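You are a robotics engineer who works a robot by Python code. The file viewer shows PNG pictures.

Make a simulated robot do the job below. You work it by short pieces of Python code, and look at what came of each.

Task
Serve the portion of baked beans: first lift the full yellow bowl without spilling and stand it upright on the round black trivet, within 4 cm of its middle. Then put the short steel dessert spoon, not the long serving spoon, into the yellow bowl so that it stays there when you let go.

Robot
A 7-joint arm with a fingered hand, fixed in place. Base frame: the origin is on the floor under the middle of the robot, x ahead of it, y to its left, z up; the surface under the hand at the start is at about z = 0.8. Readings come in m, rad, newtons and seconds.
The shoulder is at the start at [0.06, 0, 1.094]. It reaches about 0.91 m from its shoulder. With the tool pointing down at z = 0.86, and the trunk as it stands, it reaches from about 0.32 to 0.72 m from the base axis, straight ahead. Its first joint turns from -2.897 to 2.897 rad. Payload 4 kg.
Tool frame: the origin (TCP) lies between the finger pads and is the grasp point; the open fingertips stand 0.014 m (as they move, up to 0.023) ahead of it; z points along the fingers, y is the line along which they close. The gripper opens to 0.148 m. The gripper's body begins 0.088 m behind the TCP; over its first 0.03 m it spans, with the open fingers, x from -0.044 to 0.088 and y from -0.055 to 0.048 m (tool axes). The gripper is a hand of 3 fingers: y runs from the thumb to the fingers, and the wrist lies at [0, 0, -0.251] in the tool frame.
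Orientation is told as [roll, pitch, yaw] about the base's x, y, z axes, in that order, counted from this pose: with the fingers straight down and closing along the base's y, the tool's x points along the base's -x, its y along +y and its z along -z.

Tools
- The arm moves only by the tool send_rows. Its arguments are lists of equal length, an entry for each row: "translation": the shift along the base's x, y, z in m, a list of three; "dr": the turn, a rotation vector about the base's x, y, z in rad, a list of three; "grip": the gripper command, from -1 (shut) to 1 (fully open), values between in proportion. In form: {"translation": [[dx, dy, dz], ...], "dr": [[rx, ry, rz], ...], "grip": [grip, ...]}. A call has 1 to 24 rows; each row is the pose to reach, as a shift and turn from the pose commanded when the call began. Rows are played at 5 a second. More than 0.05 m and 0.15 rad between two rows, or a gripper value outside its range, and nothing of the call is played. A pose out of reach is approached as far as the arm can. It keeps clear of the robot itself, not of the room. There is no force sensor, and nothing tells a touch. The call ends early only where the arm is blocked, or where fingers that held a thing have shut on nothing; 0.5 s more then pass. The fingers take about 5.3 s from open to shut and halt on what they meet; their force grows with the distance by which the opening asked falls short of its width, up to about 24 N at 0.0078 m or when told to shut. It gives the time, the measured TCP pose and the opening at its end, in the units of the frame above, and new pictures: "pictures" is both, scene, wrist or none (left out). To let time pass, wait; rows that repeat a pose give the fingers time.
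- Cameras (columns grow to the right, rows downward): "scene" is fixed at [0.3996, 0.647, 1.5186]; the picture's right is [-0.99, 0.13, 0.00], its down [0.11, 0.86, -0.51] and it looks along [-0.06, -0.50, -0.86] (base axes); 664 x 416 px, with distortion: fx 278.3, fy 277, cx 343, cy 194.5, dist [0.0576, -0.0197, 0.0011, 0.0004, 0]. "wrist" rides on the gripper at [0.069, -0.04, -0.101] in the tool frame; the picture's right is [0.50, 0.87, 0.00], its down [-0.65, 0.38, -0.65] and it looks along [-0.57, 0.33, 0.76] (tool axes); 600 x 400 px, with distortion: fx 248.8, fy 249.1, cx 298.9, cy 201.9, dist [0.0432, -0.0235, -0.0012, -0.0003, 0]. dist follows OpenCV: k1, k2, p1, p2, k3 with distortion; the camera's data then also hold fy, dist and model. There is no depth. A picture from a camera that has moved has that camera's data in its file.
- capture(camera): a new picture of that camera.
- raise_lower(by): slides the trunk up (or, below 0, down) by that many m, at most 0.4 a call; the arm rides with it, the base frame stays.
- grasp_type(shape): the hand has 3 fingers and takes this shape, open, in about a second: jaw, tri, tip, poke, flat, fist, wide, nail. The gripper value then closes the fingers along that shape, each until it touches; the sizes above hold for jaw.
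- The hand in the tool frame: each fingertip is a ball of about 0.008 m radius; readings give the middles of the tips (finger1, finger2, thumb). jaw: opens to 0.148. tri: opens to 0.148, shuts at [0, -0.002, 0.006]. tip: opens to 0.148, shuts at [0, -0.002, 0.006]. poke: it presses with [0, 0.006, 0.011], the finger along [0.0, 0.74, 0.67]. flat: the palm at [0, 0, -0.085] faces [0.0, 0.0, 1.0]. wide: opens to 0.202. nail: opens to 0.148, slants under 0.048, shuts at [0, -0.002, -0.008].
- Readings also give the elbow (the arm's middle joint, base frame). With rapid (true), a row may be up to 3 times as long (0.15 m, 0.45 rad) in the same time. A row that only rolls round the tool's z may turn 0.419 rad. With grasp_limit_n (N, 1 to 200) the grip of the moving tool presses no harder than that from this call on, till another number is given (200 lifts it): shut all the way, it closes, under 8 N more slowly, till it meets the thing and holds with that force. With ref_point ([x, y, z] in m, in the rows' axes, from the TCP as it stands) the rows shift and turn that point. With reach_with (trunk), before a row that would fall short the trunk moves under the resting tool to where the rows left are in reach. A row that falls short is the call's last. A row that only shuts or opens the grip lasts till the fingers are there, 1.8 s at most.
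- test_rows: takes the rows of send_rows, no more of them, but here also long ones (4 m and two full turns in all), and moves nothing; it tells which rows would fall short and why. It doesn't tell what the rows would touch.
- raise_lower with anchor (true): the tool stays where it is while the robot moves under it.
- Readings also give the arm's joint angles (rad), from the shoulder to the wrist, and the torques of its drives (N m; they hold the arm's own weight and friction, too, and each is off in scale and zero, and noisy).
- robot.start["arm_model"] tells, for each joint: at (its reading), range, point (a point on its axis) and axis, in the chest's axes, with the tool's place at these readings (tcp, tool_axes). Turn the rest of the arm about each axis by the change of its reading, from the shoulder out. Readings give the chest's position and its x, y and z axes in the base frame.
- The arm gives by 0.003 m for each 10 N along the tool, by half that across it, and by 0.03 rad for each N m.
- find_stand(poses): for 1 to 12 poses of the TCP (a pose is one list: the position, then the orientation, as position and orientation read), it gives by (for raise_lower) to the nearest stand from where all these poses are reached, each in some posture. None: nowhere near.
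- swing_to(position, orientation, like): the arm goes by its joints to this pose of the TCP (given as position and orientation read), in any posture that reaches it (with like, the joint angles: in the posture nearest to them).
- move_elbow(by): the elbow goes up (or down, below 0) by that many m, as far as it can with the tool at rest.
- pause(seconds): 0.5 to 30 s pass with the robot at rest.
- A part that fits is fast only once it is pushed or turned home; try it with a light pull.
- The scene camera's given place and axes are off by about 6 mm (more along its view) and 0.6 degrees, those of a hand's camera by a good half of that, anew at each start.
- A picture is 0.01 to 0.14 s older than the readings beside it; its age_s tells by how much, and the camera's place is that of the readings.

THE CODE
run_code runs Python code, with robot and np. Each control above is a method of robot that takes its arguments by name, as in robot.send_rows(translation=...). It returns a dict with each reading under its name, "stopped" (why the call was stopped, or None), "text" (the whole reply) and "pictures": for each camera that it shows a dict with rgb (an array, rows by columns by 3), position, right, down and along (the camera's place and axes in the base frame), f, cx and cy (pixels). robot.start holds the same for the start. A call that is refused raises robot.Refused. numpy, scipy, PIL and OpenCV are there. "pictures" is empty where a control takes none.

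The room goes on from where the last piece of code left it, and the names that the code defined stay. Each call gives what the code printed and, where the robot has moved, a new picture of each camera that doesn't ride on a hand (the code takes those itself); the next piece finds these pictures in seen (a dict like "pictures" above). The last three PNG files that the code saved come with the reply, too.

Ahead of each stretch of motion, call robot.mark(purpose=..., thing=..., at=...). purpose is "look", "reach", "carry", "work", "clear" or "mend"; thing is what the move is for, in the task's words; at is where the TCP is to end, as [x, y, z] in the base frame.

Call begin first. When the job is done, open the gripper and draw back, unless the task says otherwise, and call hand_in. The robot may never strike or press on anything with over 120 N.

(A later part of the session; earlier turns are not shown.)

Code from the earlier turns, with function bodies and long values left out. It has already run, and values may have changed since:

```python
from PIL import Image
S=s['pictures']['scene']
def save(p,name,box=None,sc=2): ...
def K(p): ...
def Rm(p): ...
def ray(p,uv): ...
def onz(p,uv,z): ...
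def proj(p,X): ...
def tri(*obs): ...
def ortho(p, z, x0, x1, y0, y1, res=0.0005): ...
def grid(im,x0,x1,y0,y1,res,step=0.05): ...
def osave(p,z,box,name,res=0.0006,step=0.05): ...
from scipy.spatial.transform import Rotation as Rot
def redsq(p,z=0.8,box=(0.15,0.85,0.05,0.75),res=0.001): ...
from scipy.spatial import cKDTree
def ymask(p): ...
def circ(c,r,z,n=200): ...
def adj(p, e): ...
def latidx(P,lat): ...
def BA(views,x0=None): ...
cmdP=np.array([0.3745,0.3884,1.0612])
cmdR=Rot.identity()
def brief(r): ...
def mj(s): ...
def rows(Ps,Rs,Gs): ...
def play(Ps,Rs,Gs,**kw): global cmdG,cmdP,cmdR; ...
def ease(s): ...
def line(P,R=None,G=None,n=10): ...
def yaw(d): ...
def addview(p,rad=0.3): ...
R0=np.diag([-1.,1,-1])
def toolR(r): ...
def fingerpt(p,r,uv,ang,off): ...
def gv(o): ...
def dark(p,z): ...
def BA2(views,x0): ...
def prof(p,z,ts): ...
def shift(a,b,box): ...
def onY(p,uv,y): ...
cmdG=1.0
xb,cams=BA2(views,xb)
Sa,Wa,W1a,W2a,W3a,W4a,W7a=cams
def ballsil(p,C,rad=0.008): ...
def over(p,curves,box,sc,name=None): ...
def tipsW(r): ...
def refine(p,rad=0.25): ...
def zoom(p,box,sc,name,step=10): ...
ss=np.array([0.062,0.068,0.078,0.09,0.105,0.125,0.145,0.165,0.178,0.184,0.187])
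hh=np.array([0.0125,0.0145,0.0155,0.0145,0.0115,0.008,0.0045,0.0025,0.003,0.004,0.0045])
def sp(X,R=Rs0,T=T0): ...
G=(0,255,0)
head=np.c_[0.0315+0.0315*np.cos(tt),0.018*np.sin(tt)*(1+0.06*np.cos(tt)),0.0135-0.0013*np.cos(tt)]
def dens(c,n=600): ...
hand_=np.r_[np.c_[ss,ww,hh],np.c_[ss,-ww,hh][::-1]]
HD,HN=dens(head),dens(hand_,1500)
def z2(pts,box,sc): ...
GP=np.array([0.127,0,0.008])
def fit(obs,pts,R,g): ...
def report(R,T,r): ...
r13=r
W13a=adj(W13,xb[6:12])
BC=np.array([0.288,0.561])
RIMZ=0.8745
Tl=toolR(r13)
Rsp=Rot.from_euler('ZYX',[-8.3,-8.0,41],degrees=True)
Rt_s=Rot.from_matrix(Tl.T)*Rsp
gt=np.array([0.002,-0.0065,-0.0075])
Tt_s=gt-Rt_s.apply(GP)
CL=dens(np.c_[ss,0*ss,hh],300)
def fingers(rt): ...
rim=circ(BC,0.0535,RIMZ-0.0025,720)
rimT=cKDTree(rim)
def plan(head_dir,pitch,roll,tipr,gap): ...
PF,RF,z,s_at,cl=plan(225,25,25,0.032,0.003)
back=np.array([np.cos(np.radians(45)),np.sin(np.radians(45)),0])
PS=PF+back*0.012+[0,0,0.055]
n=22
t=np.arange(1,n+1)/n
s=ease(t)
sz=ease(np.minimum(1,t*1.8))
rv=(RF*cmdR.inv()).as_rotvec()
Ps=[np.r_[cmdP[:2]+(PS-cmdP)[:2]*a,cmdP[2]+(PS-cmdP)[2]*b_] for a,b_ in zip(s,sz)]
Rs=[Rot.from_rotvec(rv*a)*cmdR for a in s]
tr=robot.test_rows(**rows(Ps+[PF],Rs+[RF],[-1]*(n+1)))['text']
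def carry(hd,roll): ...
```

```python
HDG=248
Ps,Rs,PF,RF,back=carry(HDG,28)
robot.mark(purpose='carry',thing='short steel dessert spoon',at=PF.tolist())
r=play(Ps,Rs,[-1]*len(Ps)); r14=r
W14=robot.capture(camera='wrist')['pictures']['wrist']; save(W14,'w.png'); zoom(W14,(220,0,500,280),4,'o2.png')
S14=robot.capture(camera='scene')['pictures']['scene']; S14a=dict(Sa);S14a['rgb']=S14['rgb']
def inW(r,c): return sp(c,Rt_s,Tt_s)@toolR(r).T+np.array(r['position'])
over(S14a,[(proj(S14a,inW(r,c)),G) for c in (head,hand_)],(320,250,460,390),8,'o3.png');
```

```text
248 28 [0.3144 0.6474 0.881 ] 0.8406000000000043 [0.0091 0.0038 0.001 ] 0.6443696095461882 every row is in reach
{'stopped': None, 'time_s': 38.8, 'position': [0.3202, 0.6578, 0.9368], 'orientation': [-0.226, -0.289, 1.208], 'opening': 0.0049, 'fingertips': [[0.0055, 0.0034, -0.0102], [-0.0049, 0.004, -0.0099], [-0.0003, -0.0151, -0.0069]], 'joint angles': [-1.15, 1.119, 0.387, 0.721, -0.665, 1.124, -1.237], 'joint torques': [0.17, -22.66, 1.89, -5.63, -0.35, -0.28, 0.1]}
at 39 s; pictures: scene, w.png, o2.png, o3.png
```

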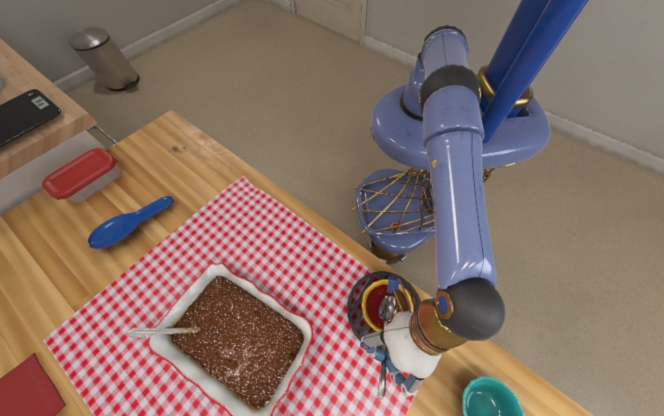

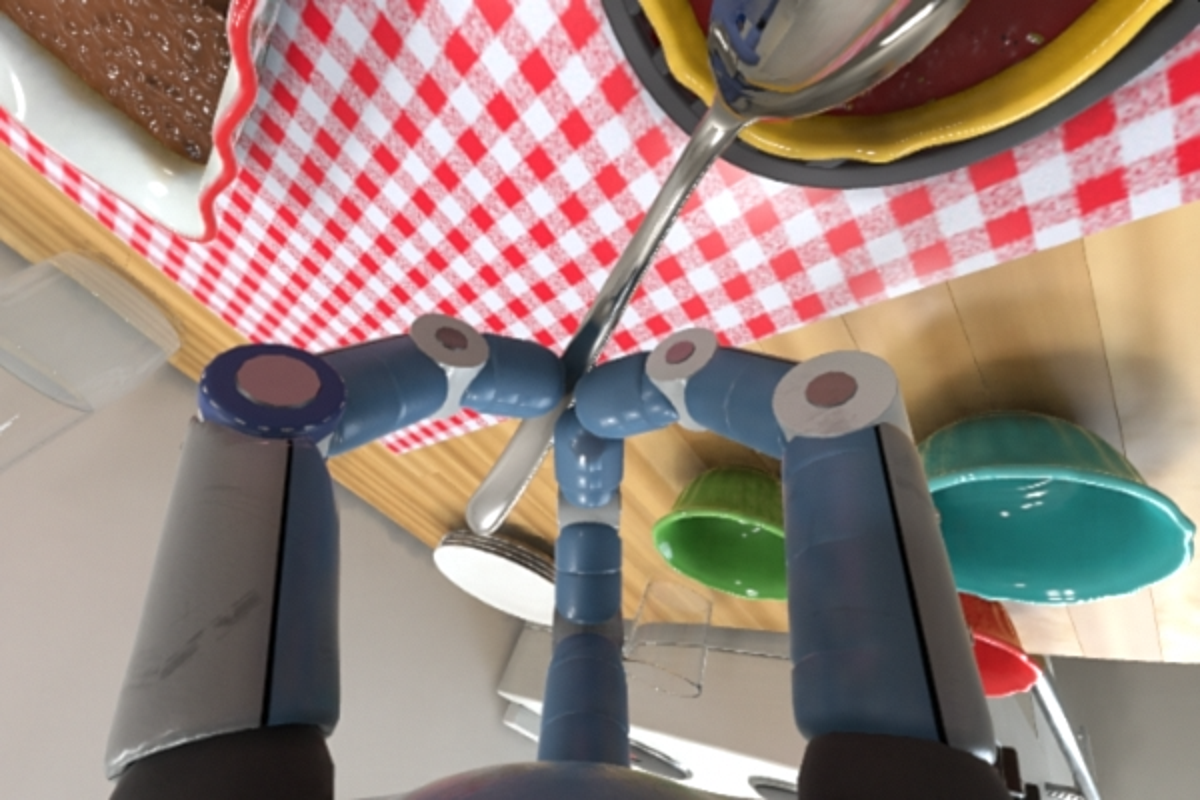

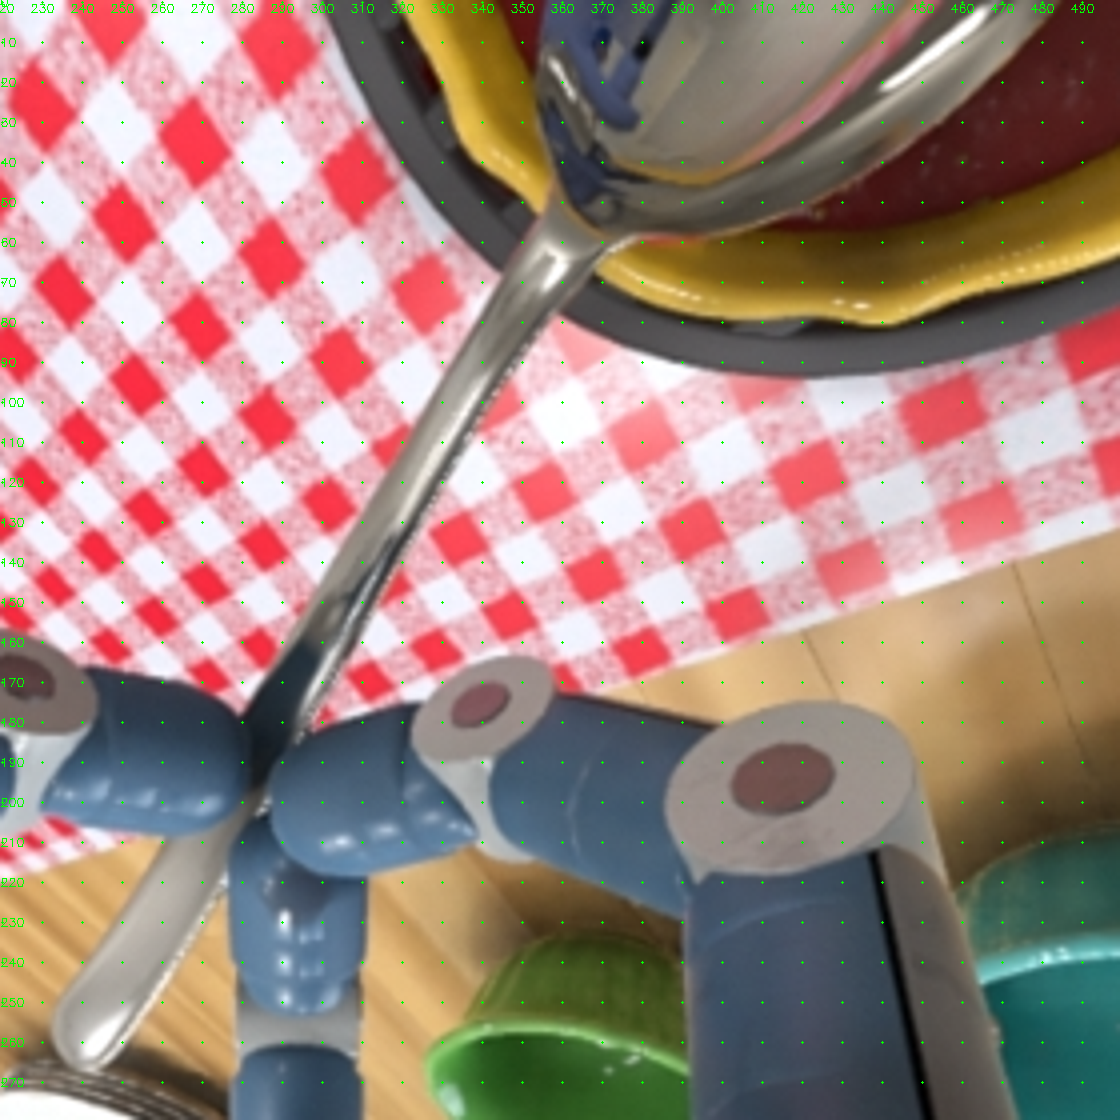

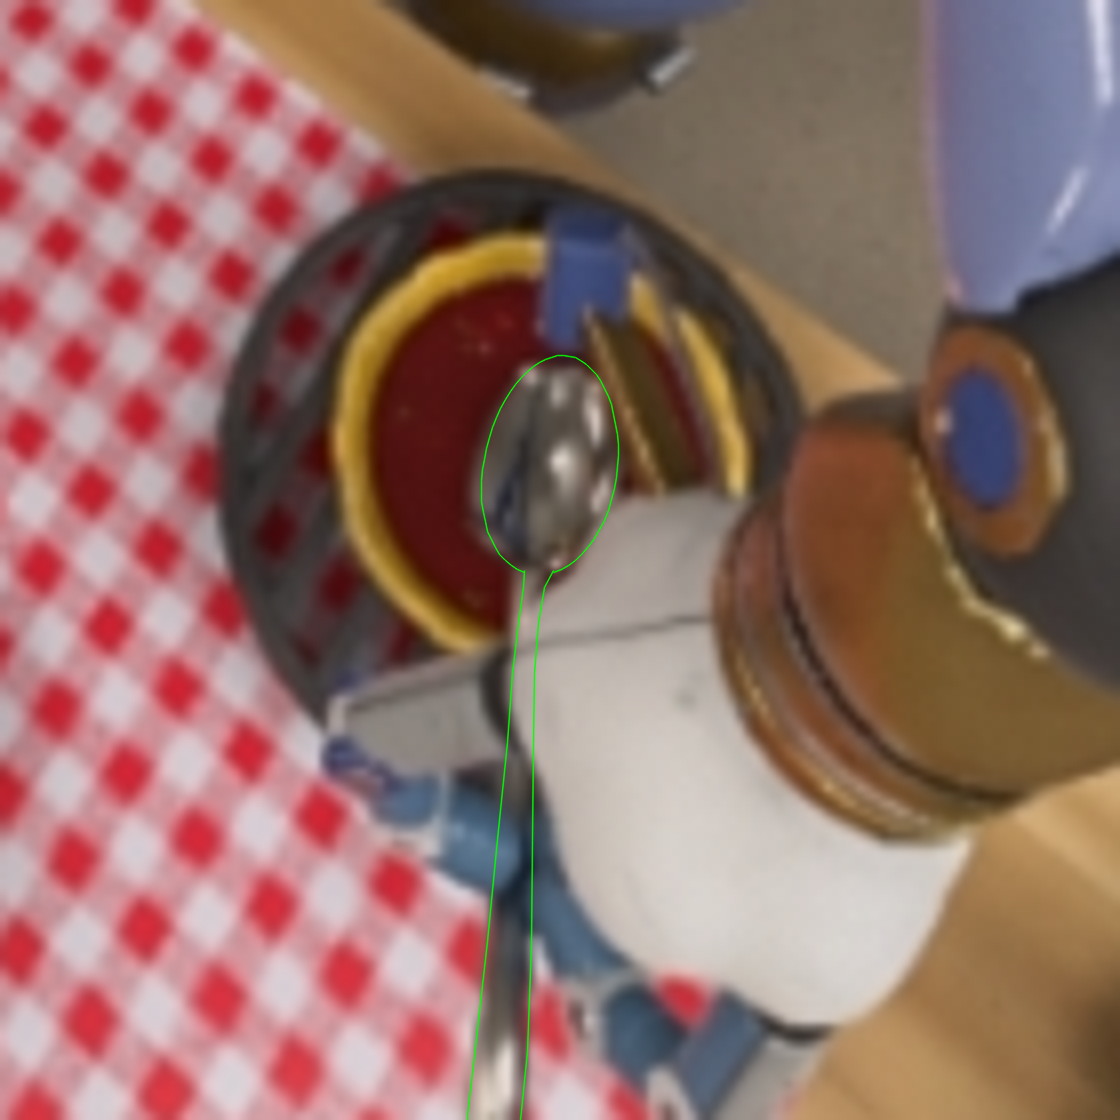

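```python
W14a=adj(W14,xb[6:12]); W14r=refine(W14)
obs=[(W14a,HD,z2([(541,25),(535,90),(542,140),(680,234),(770,216),(860,170),(950,100),(1040,10)],(220,0),4),1),
     (W14a,HN,z2([(527,240),(470,342),(400,455),(330,565),(260,682),(150,865),(75,980),(54,1025),(90,1072),(120,1050),(190,940),(327,705),(403,575),(474,447),(537,338),(594,262)],(220,0),4),1),
     (S14a,HD,z2([(555,362),(500,395),(474,470),(490,545),(615,440),(603,520),(595,378)],(320,250),8),3)]
Tl=toolR(r14)
R14,T14=fit(obs,[],Rot.from_matrix(Tl)*Rt_s,np.array(r14['position'])+Tl@gt); report(R14,T14,r14)
def vis(p,X):
    c=(X-p['position'])@Rm(p).T; return proj(p,X[(c[:,2]>0)&(np.hypot(c[:,0],c[:,1])<1.5*c[:,2])])
arc=np.roll(circ(BC,0.0555,0.873),60,axis=0)
over(W14a,[(vis(W14a,arc),G),(vis(W14r,arc),(0,255,255))]+[(vis(W14a,sp(c,R14,T14)),G) for c in (head,hand_)],(220,0,600,280),3,'o1.png');
```

```text
51 [ 0.0007 -0.0006 -0.0014 -0.0018  0.0002  0.0006]
rms 1.3309966940974893
ypr [ 68.8297 -25.9042  20.5601] tip [0.2827 0.5415 0.8953] lowest rim 0.8942411632356636 belly [0.2908 0.5767 0.8973]
tool: grip [ 0.0024 -0.0066 -0.0081] tip [ 0.1288 -0.0049  0.0062] end [-0.0573 -0.0072 -0.0146]
at 39 s; pictures: o1.png
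```

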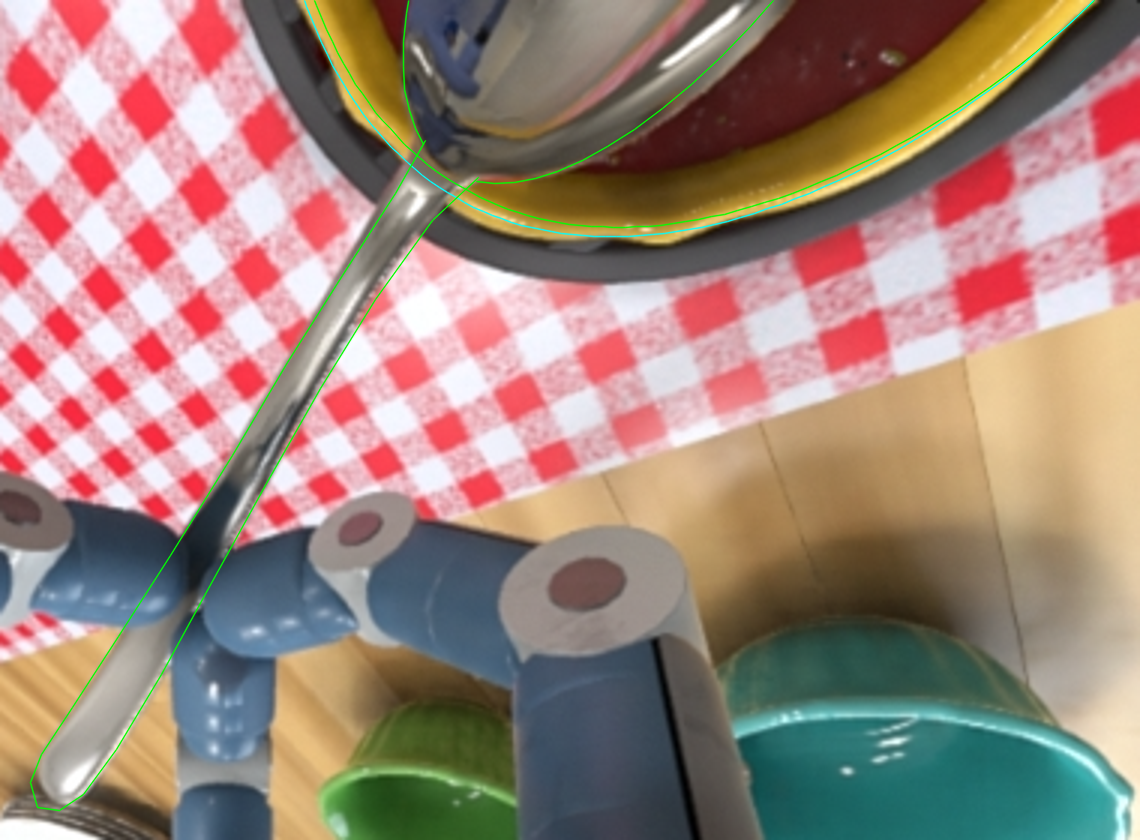

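```python
Rt_s=Rot.from_matrix(Tl.T)*R14; Tt_s=(T14-np.array(r14['position']))@Tl
r=play(*line(PF+[-0.0005,0,0.0005],n=13)); r15=r
W15=robot.capture(camera='wrist')['pictures']['wrist']; W15a=adj(W15,xb[6:12]); save(W15,'w.png')
over(W15a,[(vis(W15a,arc),G)]+[(vis(W15a,inW(r,c)),G) for c in (head,hand_)],(220,0,600,280),3,'o1.png')
S15=robot.capture(camera='scene')['pictures']['scene']; S15a=dict(Sa);S15a['rgb']=S15['rgb']
over(S15a,[(proj(S15a,inW(r,c)),G) for c in (head,hand_)]+[(proj(S15a,arc),G)],(320,250,460,390),8,'o3.png');
```

```text
{'stopped': None, 'time_s': 41.7, 'position': [0.314, 0.6484, 0.882], 'orientation': [-0.226, -0.289, 1.208], 'opening': 0.0049, 'fingertips': [[0.0055, 0.0034, -0.0102], [-0.0049, 0.004, -0.0099], [-0.0003, -0.0151, -0.0069]], 'joint angles': [-1.14, 1.129, 0.354, 0.88, -0.691, 0.976, -1.148], 'joint torques': [0.67, -21.71, 2.17, -4.18, -0.27, 0.03, 0.01]}
at 43 s; pictures: scene, w.png, o1.png, o3.png
```

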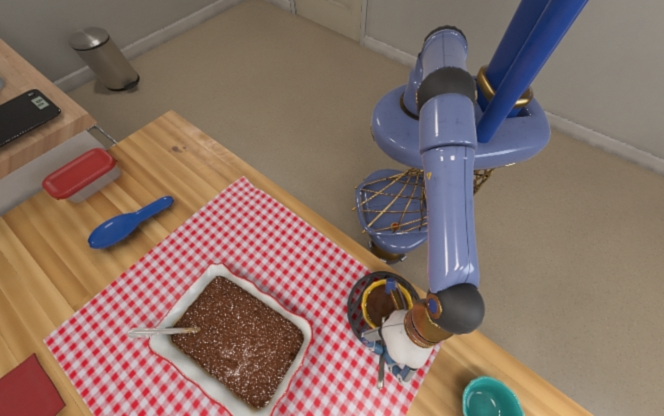

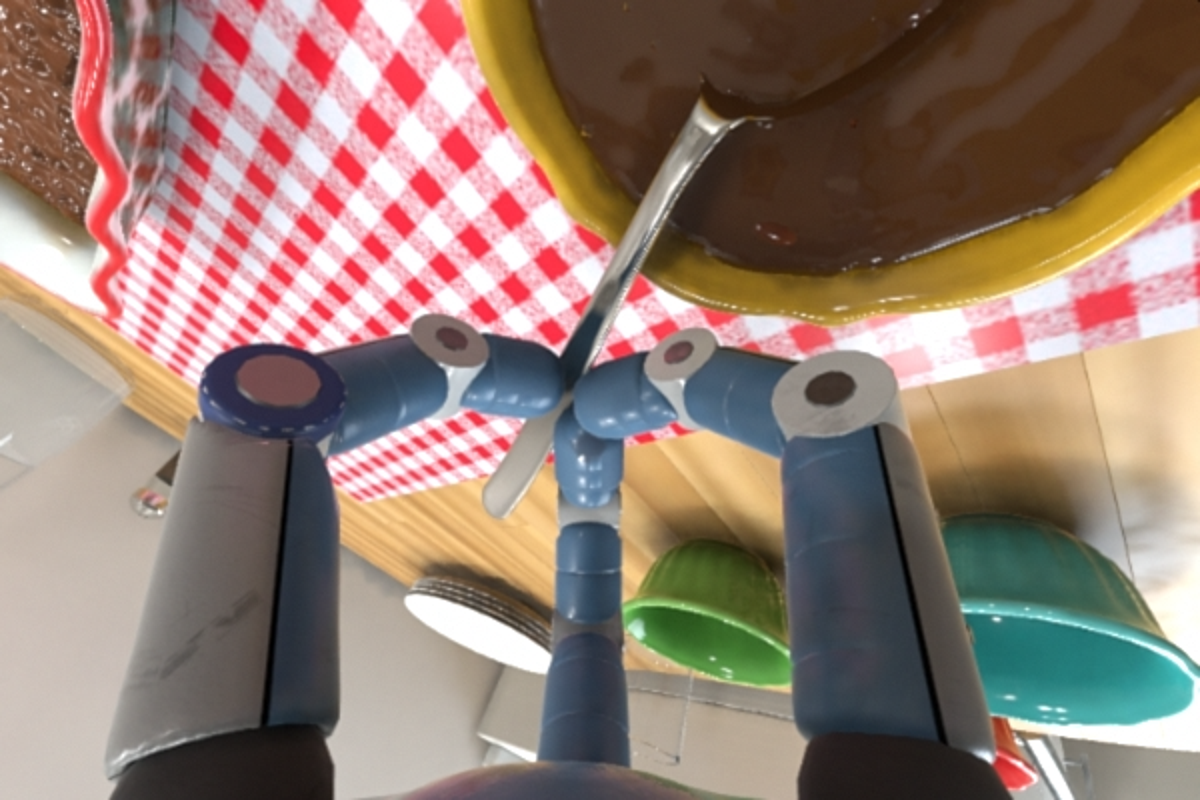

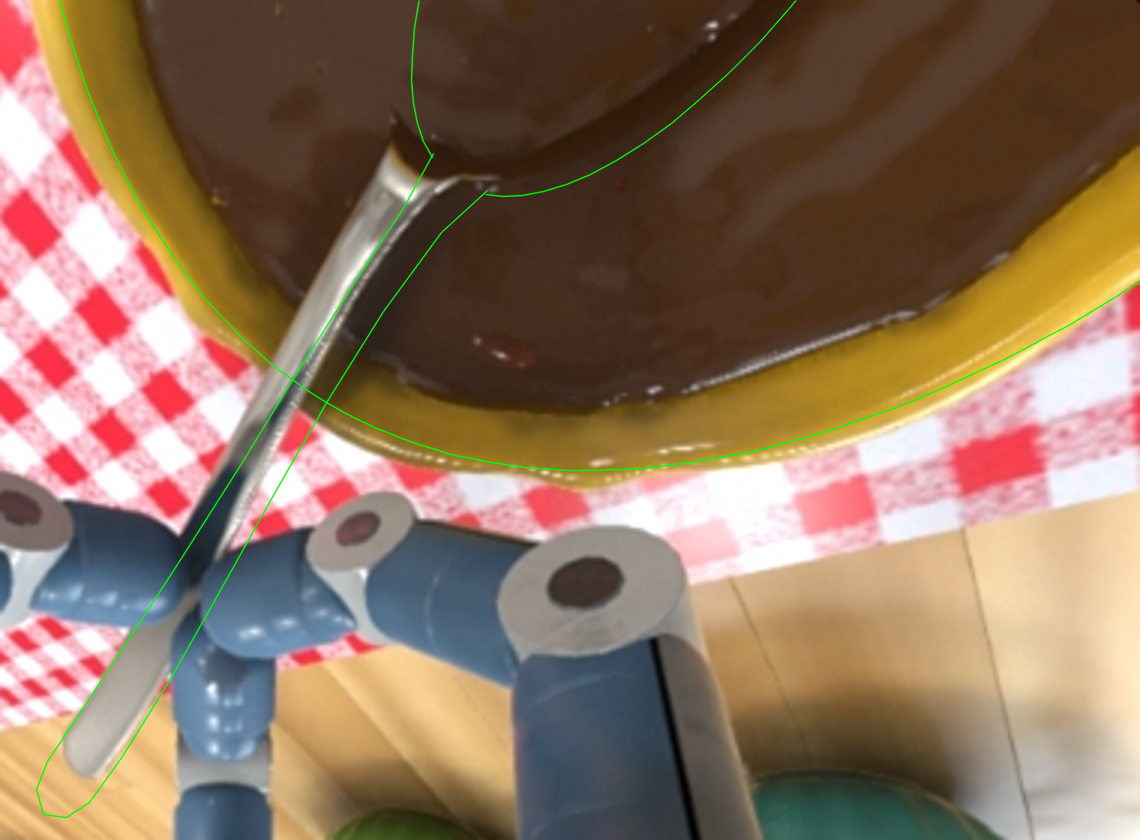

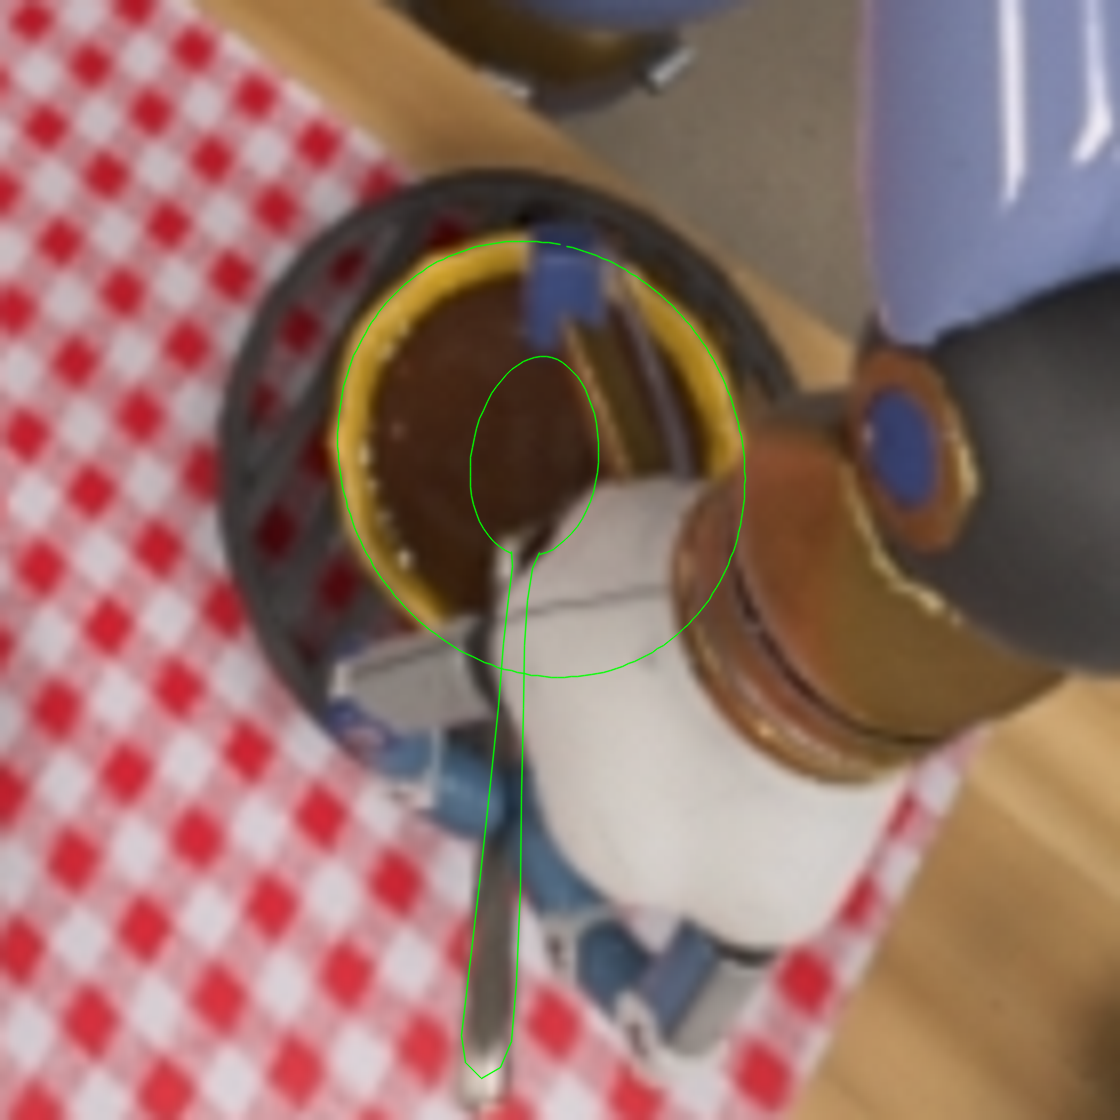

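```python
zoom(W15,(220,0,500,280),4,'o2.png')
```

```text
at 43 s; pictures: o2.png
```

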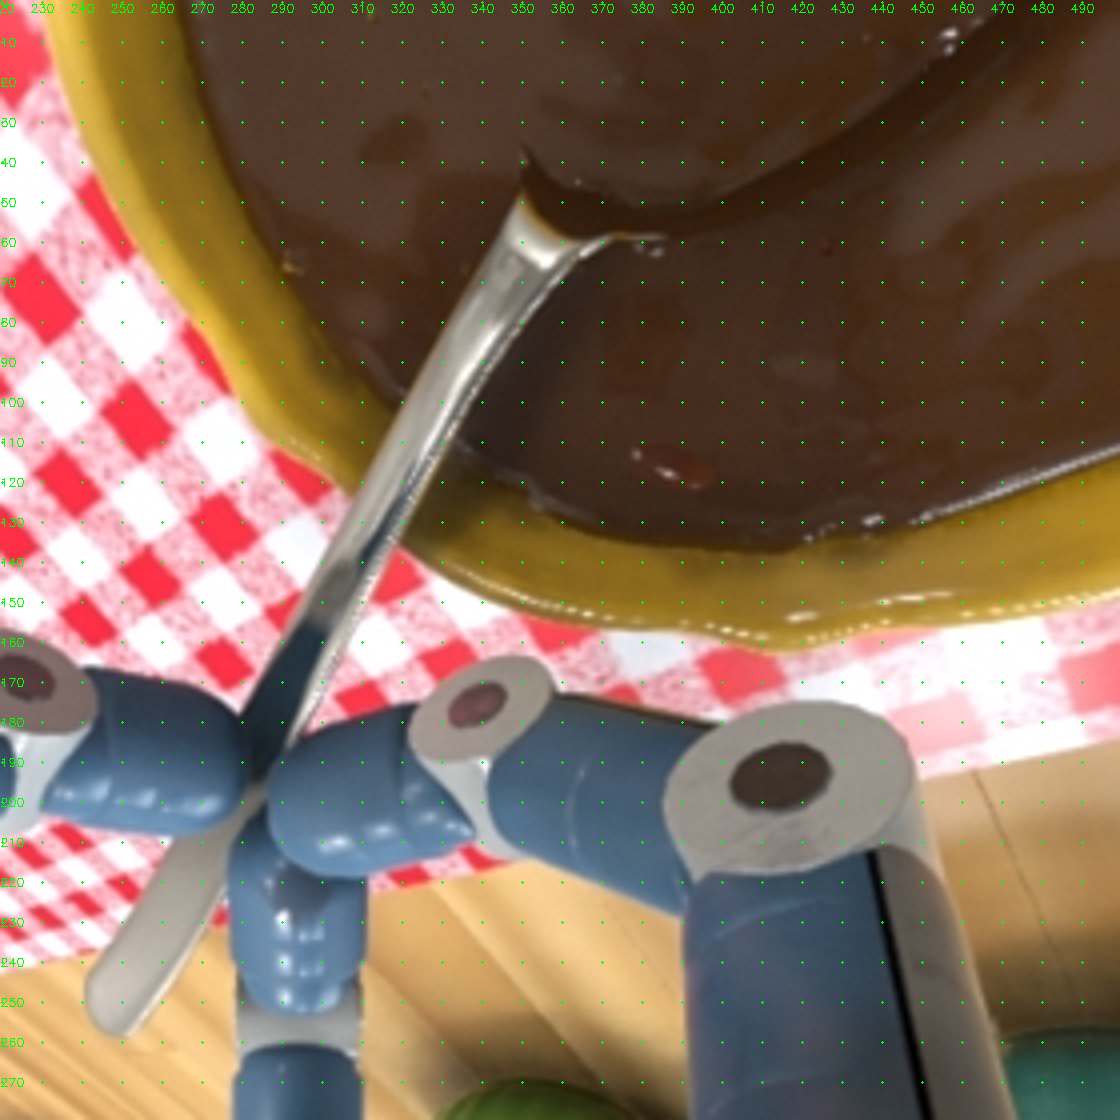

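```python
obs=[(W15a,HD,z2([(523,150),(660,238)],(220,0),4),1),
     (W15a,HN,z2([(498,240),(440,342),(378,455),(312,565),(252,682),(160,850),(100,955),(84,1000),(120,1037),(145,1020),(190,945),(312,705),(380,575),(440,447),(508,338),(570,262)],(220,0),4),1)]
pts=[(S15a,np.array([0.187,0,0.0045]),z2([(482,1108)],(320,250),8)[0],2)]
Tl=toolR(r15)
R15,T15=fit(obs,pts,Rot.from_matrix(Tl)*Rt_s,np.array(r15['position'])+Tl@gt); report(R15,T15,r15)
C=sp(CL,R15,T15); d=rimT.query(C)[0]; print('gap',d.min()-0.0043,'s at rim',CL[d.argmin(),0],'tip r',np.linalg.norm(sp([0,0,0.0148],R15,T15)[:2]-BC),'head base',C[0])
print([rimT.query(fingers(rt)@Tl.T+r15['position'])[0].min()-0.0115 for rt in (0.007,0.016,0.021)])
over(W15a,[(vis(W15a,sp(c,R15,T15)),G) for c in (head,hand_)],(220,0,600,280),3,'o1.png');
```

```text
rms 1.0043877565824189
ypr [ 71.2269 -17.4242  22.8014] tip [0.2816 0.5252 0.8554] lowest rim 0.8532295352822418 belly [0.2876 0.5607 0.8522]
tool: grip [ 0.0021 -0.0077 -0.0047] tip [ 0.129  -0.0155 -0.0073] end [-0.0578 -0.0039 -0.0032]
gap 0.006083084300479753 s at rim 0.09201865272757669 tip r 0.03640245296946029 head base [0.3    0.5821 0.8719]
[np.float64(0.010580927364501478), np.float64(0.005344591384629983), np.float64(0.0025656495192195577)]
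at 43 s; pictures: o1.png
```

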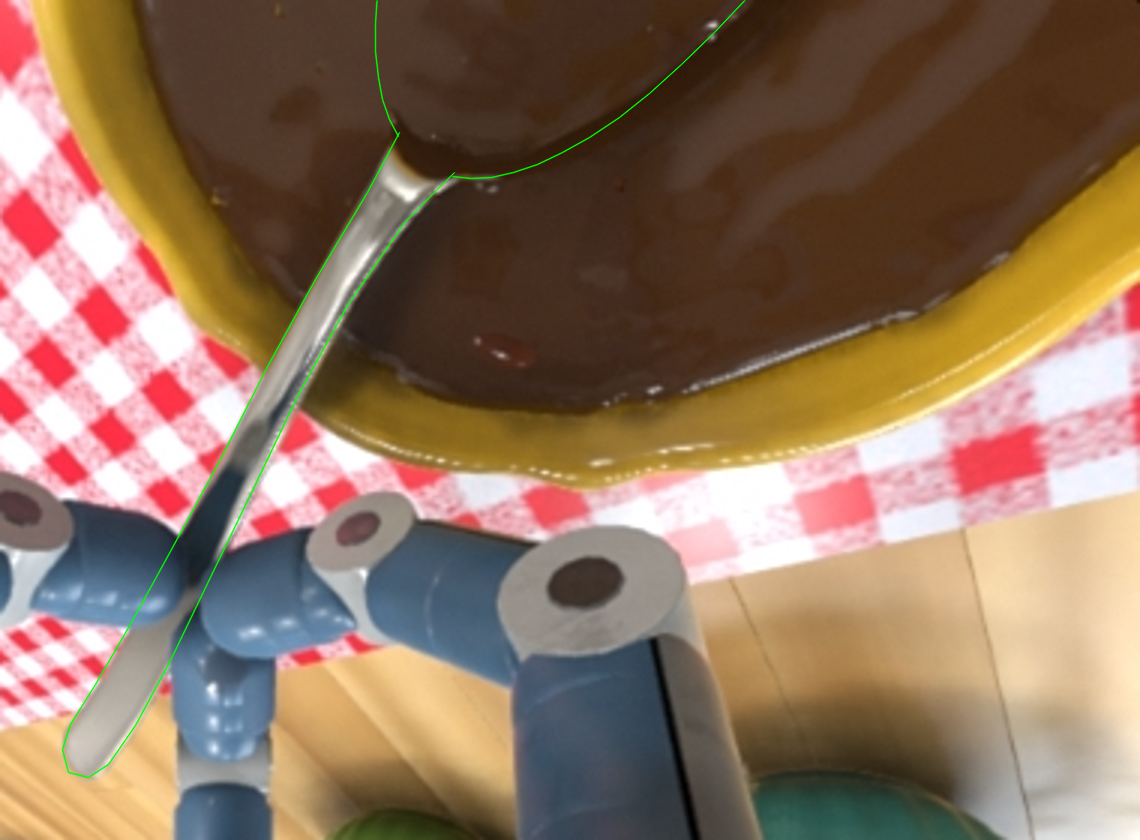

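```python
P1=cmdP-back*0.002+[0,0,-0.003]
print([rimT.query(fingers(rt)@Tl.T+r15['position']+(P1-cmdP))[0].min()-0.0115 for rt in (0.007,0.0165,0.021)],rimT.query(fingers(0.024)@Tl.T+r15['position']+(P1-cmdP)+back*0.008+[0,0,0.003])[0].min()-0.0115)
r=play(*line(P1,n=3))
robot.mark(purpose='clear',thing='short steel dessert spoon',at=[0.32,0.64,0.97])
r=play([cmdP],[cmdR],[gv(0.017)]); r16=r
W16=robot.capture(camera='wrist')['pictures']['wrist']; save(W16,'w.png'); zoom(W16,(220,0,500,280),4,'o2.png')
S16=robot.capture(camera='scene')['pictures']['scene']; save(S16,'o3.png',(320,250,460,400),7)
```

```text
[np.float64(0.0070860255748652415), np.float64(0.0016100625865739654), np.float64(-0.0008677626909217775)] 0.004282684984988849
{'stopped': None, 'time_s': 46.3, 'position': [0.3126, 0.6456, 0.8787], 'orientation': [-0.228, -0.289, 1.208], 'opening': 0.0049, 'fingertips': [[0.0055, 0.0034, -0.0102], [-0.0049, 0.004, -0.0099], [-0.0003, -0.0151, -0.0069]], 'joint angles': [-1.138, 1.121, 0.353, 0.901, -0.693, 0.965, -1.141], 'joint torques': [0.6, -20.41, 1.96, -3.5, -0.17, 0.16, 0.08]}
{'stopped': None, 'time_s': 47.6, 'position': [0.3133, 0.6453, 0.8784], 'orientation': [-0.226, -0.289, 1.208], 'opening': 0.0175, 'fingertips': [[0.0127, 0.0087, -0.0072], [-0.015, 0.0076, -0.0076], [0.0003, -0.0168, -0.0081]], 'joint angles': [-1.138, 1.122, 0.353, 0.901, -0.693, 0.963, -1.14], 'joint torques': [0.29, -20.63, 1.88, -4.3, -0.19, 0.23, 0.02]}
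at 49 s; pictures: scene, w.png, o2.png, o3.png
```

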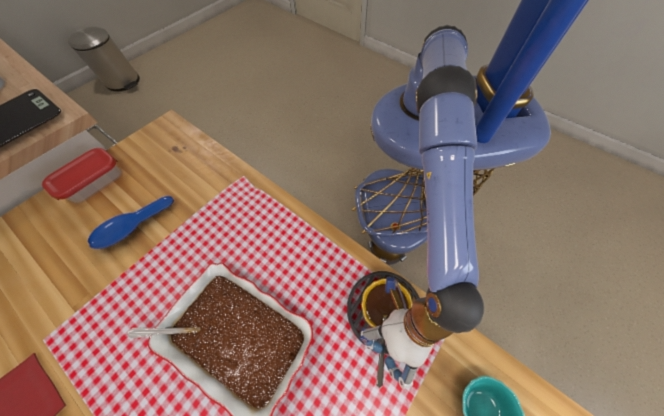

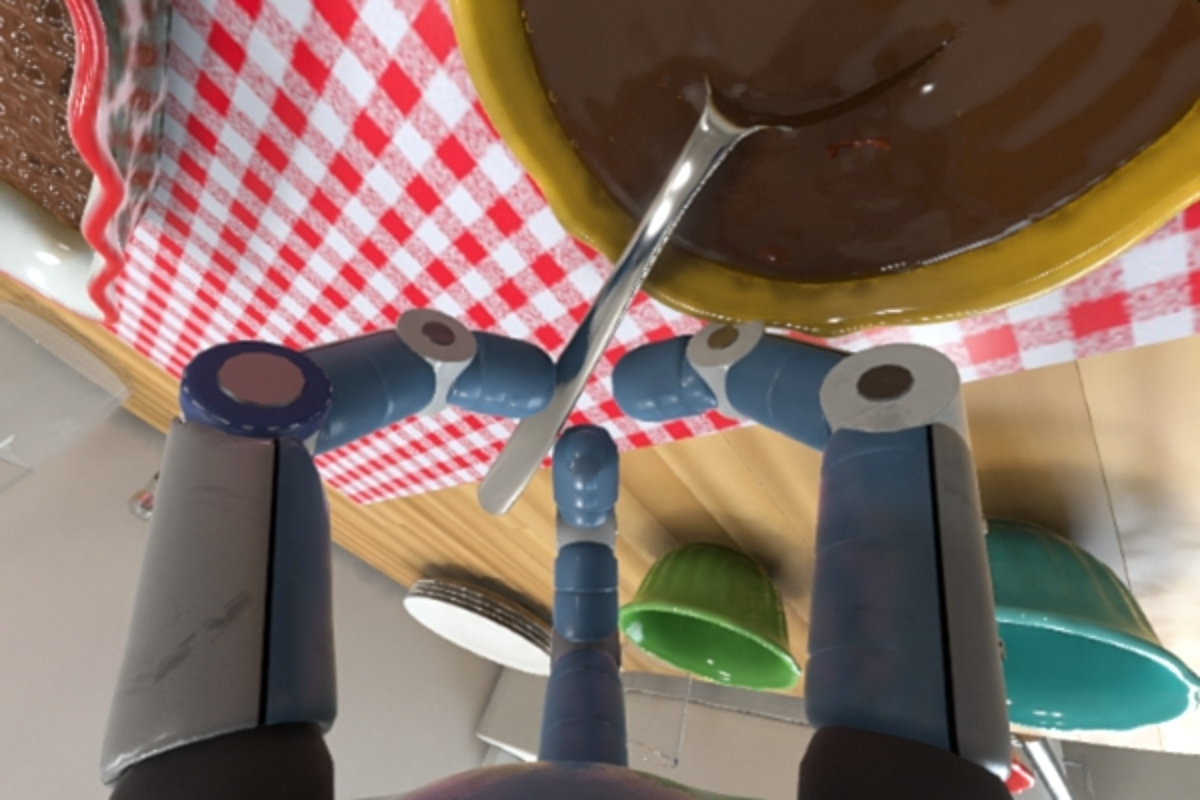

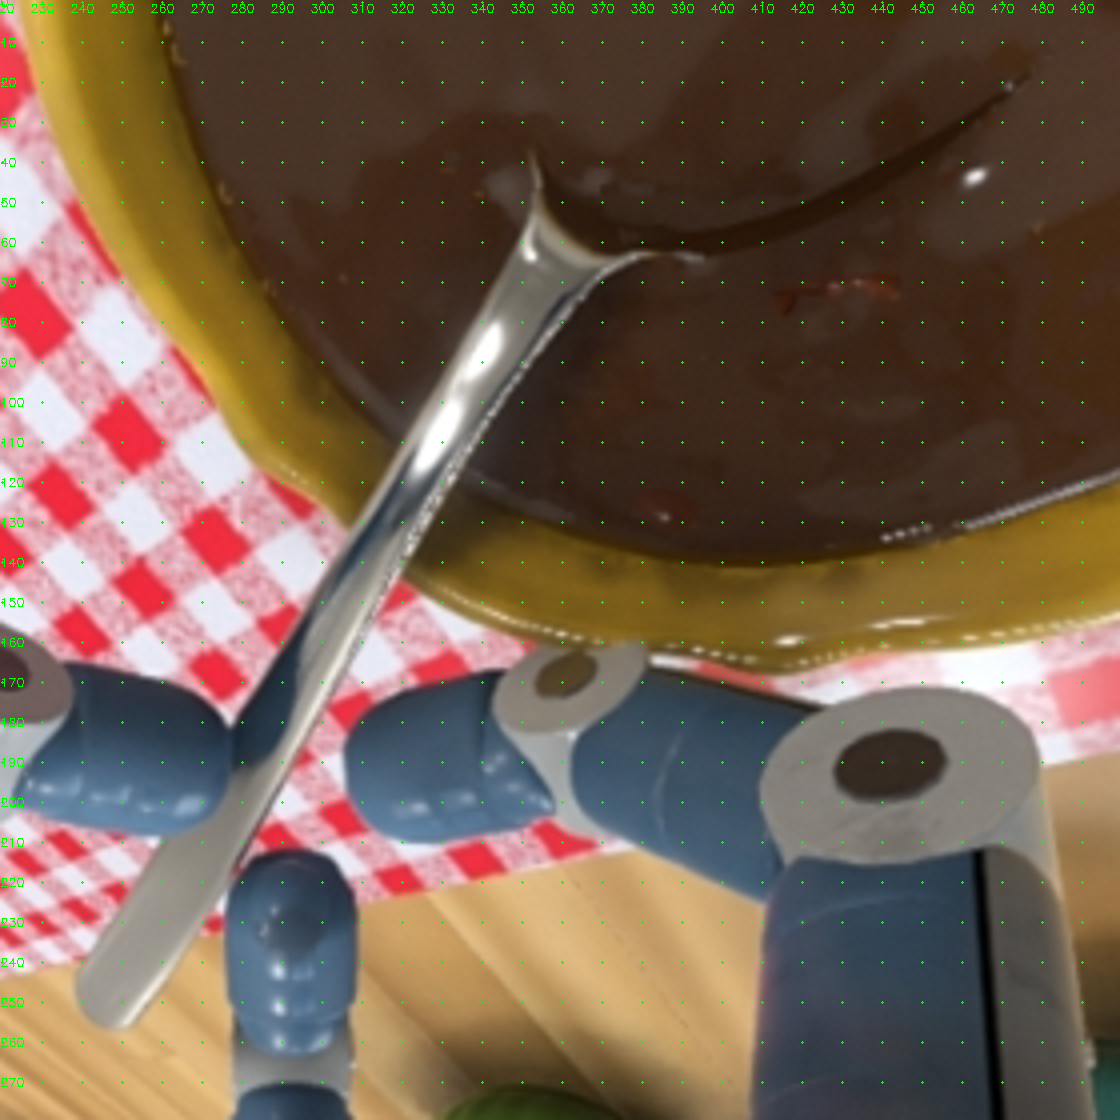

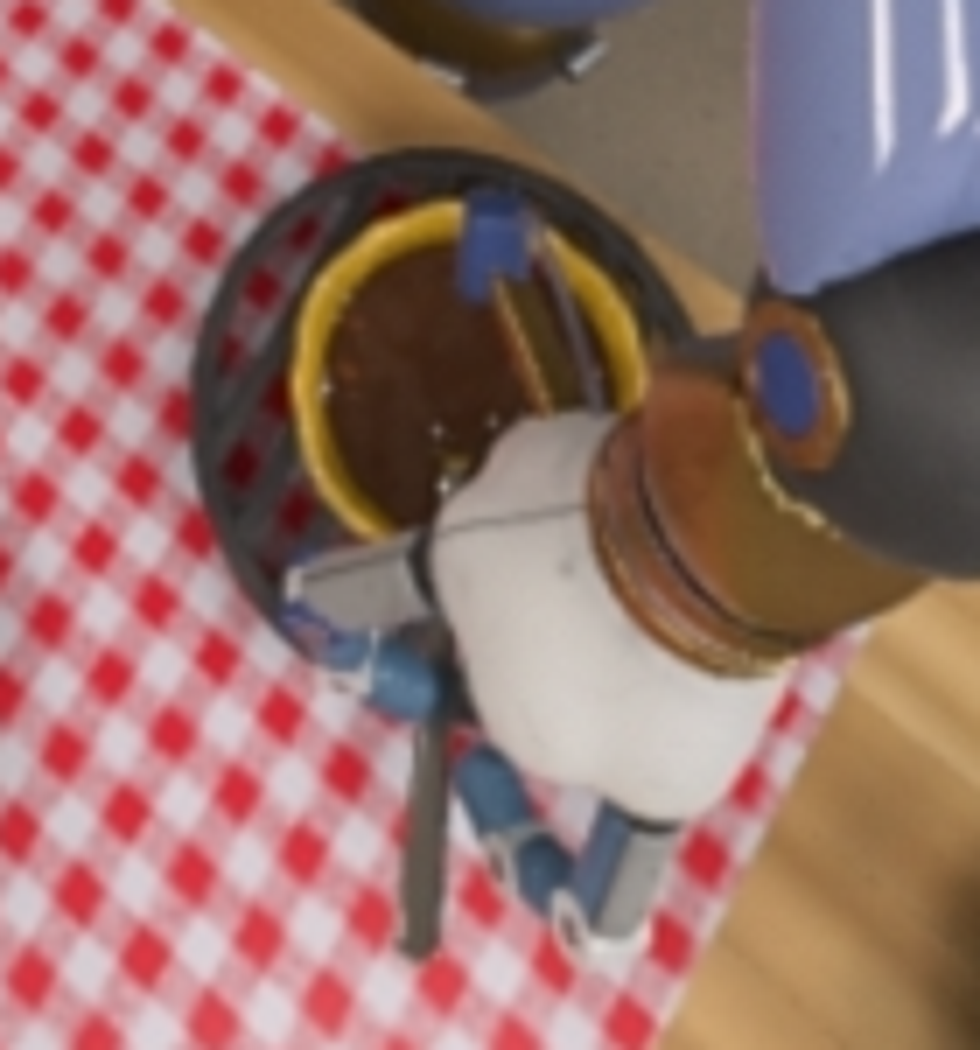

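```python
Tl=toolR(r16); ty=Tl[:,1]
seq=[(0.002,0.0005,0.001,0.021),(0.0045,0.001,0.002,0.026),(0.007,0.002,0.002,0.031),(0.009,0.004,0.002,0.036),(0.010,0.008,0.002,0.04),(0.010,0.015,0.002,0.04),(0.009,0.026,0.002,0.04),(0.007,0.04,0.002,0.04),(0.004,0.052,0.002,0.042),(0.002,0.058,0.002,0.044)]
Ps=[cmdP+back*a+[0,0,b_]-ty*c_ for a,b_,c_,o_ in seq]; Gs=[gv(q[3]) for q in seq]
print(np.array([rimT.query(fingers(q[3]/2+0.008)@Tl.T+P)[0].min()-0.0115 for P,q in zip(Ps,seq)]))
r=play(Ps,[cmdR]*len(Ps),Gs); r17=r
W17=robot.capture(camera='wrist')['pictures']['wrist']; save(W17,'w.png')
S17=robot.capture(camera='scene')['pictures']['scene']; save(S17,'o3.png',(320,250,460,400),7)
```

```text
[0.0008 0.0009 0.0017 0.0029 0.0055 0.0116 0.0217 0.0351 0.0463 0.0517]
{'stopped': None, 'time_s': 53.7, 'position': [0.3161, 0.6465, 0.9364], 'orientation': [-0.226, -0.289, 1.208], 'opening': 0.0426, 'fingertips': [[0.0258, 0.0146, -0.0072], [-0.0258, 0.0141, -0.008], [-0.0002, -0.0298, -0.0078]], 'joint angles': [-1.133, 1.059, 0.377, 0.841, -0.661, 1.073, -1.201], 'joint torques': [-0.36, -21.73, 2.34, -5.4, -0.33, -0.29, 0.08]}
at 54 s; pictures: scene, w.png, o3.png
```

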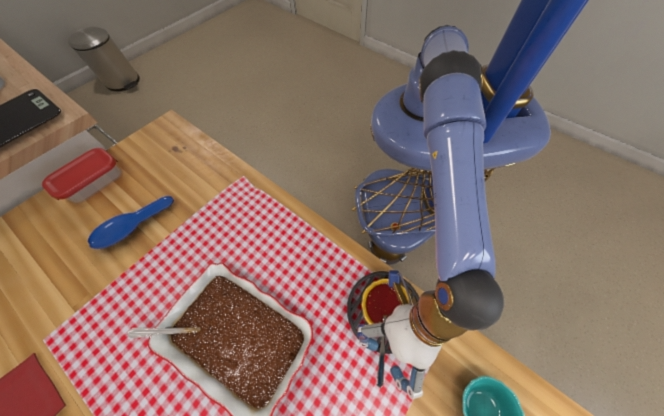

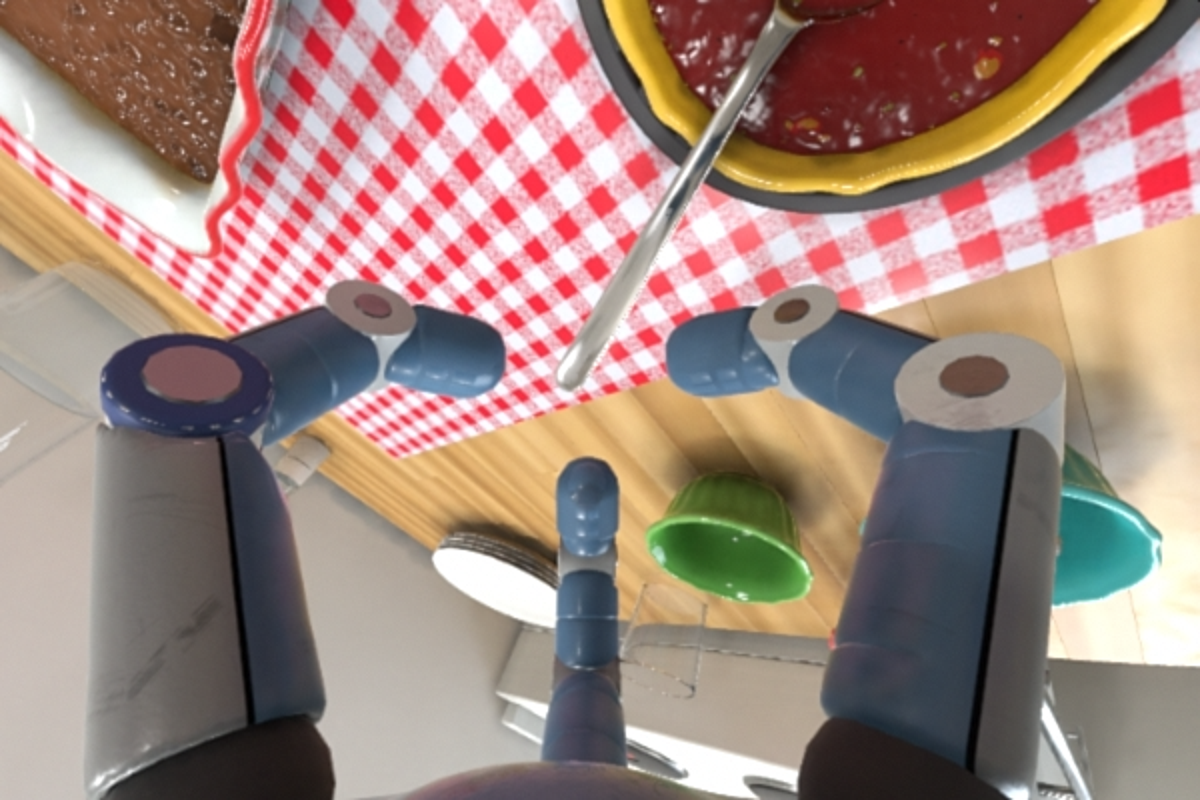

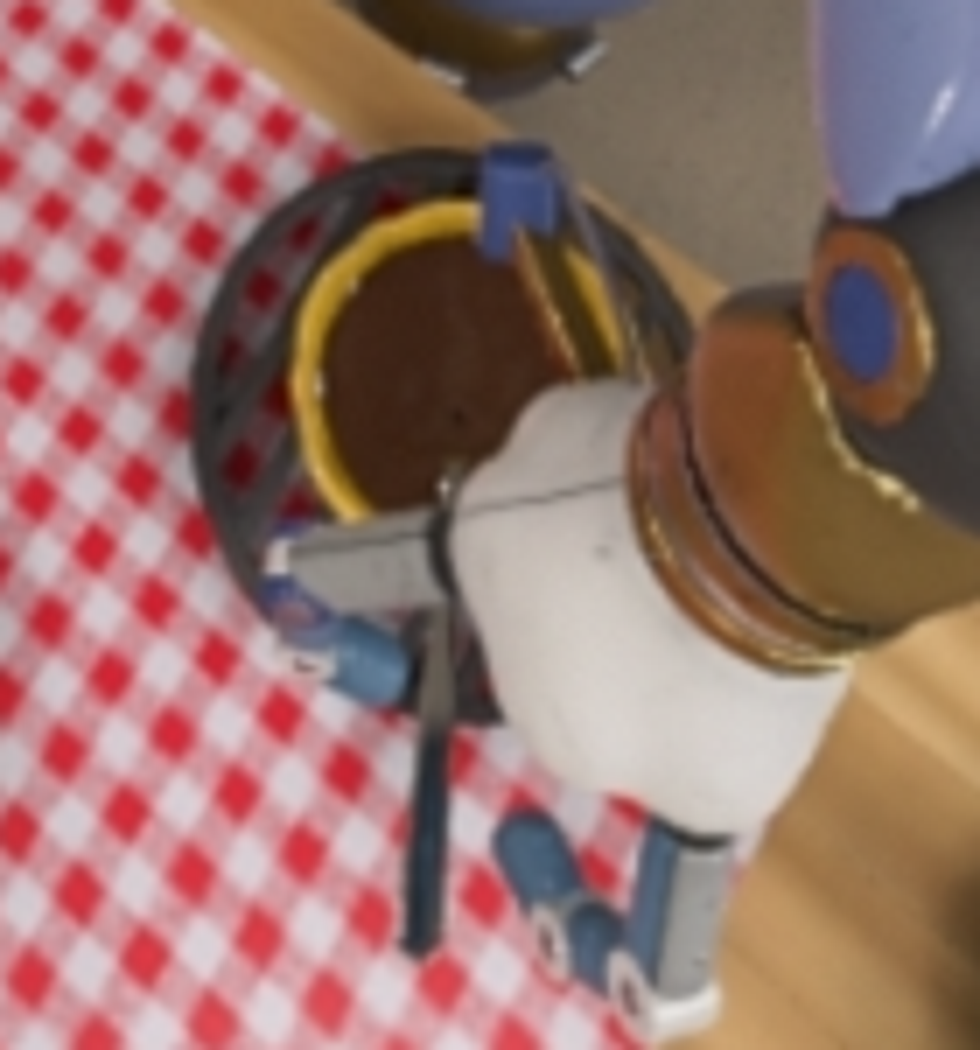

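```python
PE=np.array([0.39,0.45,1.04]); robot.mark(purpose='clear',thing='short steel dessert spoon',at=PE.tolist())
n=19; Ps,Rs,_=line(PE,yaw(55),n=n); Gs=list(np.linspace(cmdG,1,n+1)[1:])
tr=robot.test_rows(**rows(Ps,Rs,Gs))['text']; print(tr)
if tr.startswith('every'):
    r=play(Ps,Rs,Gs)
    Sx=robot.capture(camera='scene')['pictures']['scene']
    brief(robot.pause(seconds=3))
    Sy=robot.capture(camera='scene')['pictures']['scene']
    Image.fromarray(np.hstack([over(p,[],(335,260,440,395),7) for p in (Sx,Sy)])).save('o3.png')
    print('handle drift px',shift(Sx,Sy,(377,360,386,390)))
    Sya=dict(Sa);Sya['rgb']=Sy['rgb']; b=(0.18,0.40,0.45,0.73)
    Image.fromarray(np.hstack([grid(ortho(Sya,z,*b,0.0004),*b,0.0004,0.02) for z in (0.817,0.873)])).save('o1.png')
    Image.fromarray(np.vstack([over(p,[],(0,100,664,416),2) for p in (S,Sy)])).save('o2.png')
```

```text
every row is in reach
fingertips at the last pose, as now bent (base frame): [[0.363, 0.437, 1.048], [0.393, 0.48, 1.048], [0.415, 0.433, 1.048]]
{'stopped': None, 'time_s': 58.7, 'position': [0.3907, 0.4507, 1.0412], 'orientation': [0.002, 0.004, 0.962], 'opening': 0.1472, 'fingertips': [[0.0705, 0.0416, 0.0061], [-0.0729, 0.0409, 0.0054], [0.0002, -0.0817, 0.0066]], 'joint angles': [-0.66, 0.712, 0.506, 1.152, -0.328, 1.358, -1.403], 'joint torques': [0.17, -17.97, 2.43, -4.86, -0.05, 0.05, 0.07]}
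{'stopped': None, 'time_s': 61.7, 'position': [0.3908, 0.4508, 1.0416], 'orientation': [0.001, 0.0, 0.961], 'opening': 0.1474, 'fingertips': [[0.0705, 0.0416, 0.0061], [-0.0729, 0.0409, 0.0054], [-0.0003, -0.0821, 0.0064]], 'joint angles': [-0.66, 0.71, 0.506, 1.155, -0.33, 1.353, -1.401], 'joint torques': [-0.23, -17.03, 2.48, -5.46, -0.13, -0.07, 0.07]}
handle drift px [0.0111 0.0129]
at 62 s; pictures: scene, o3.png, o1.png, o2.png
```

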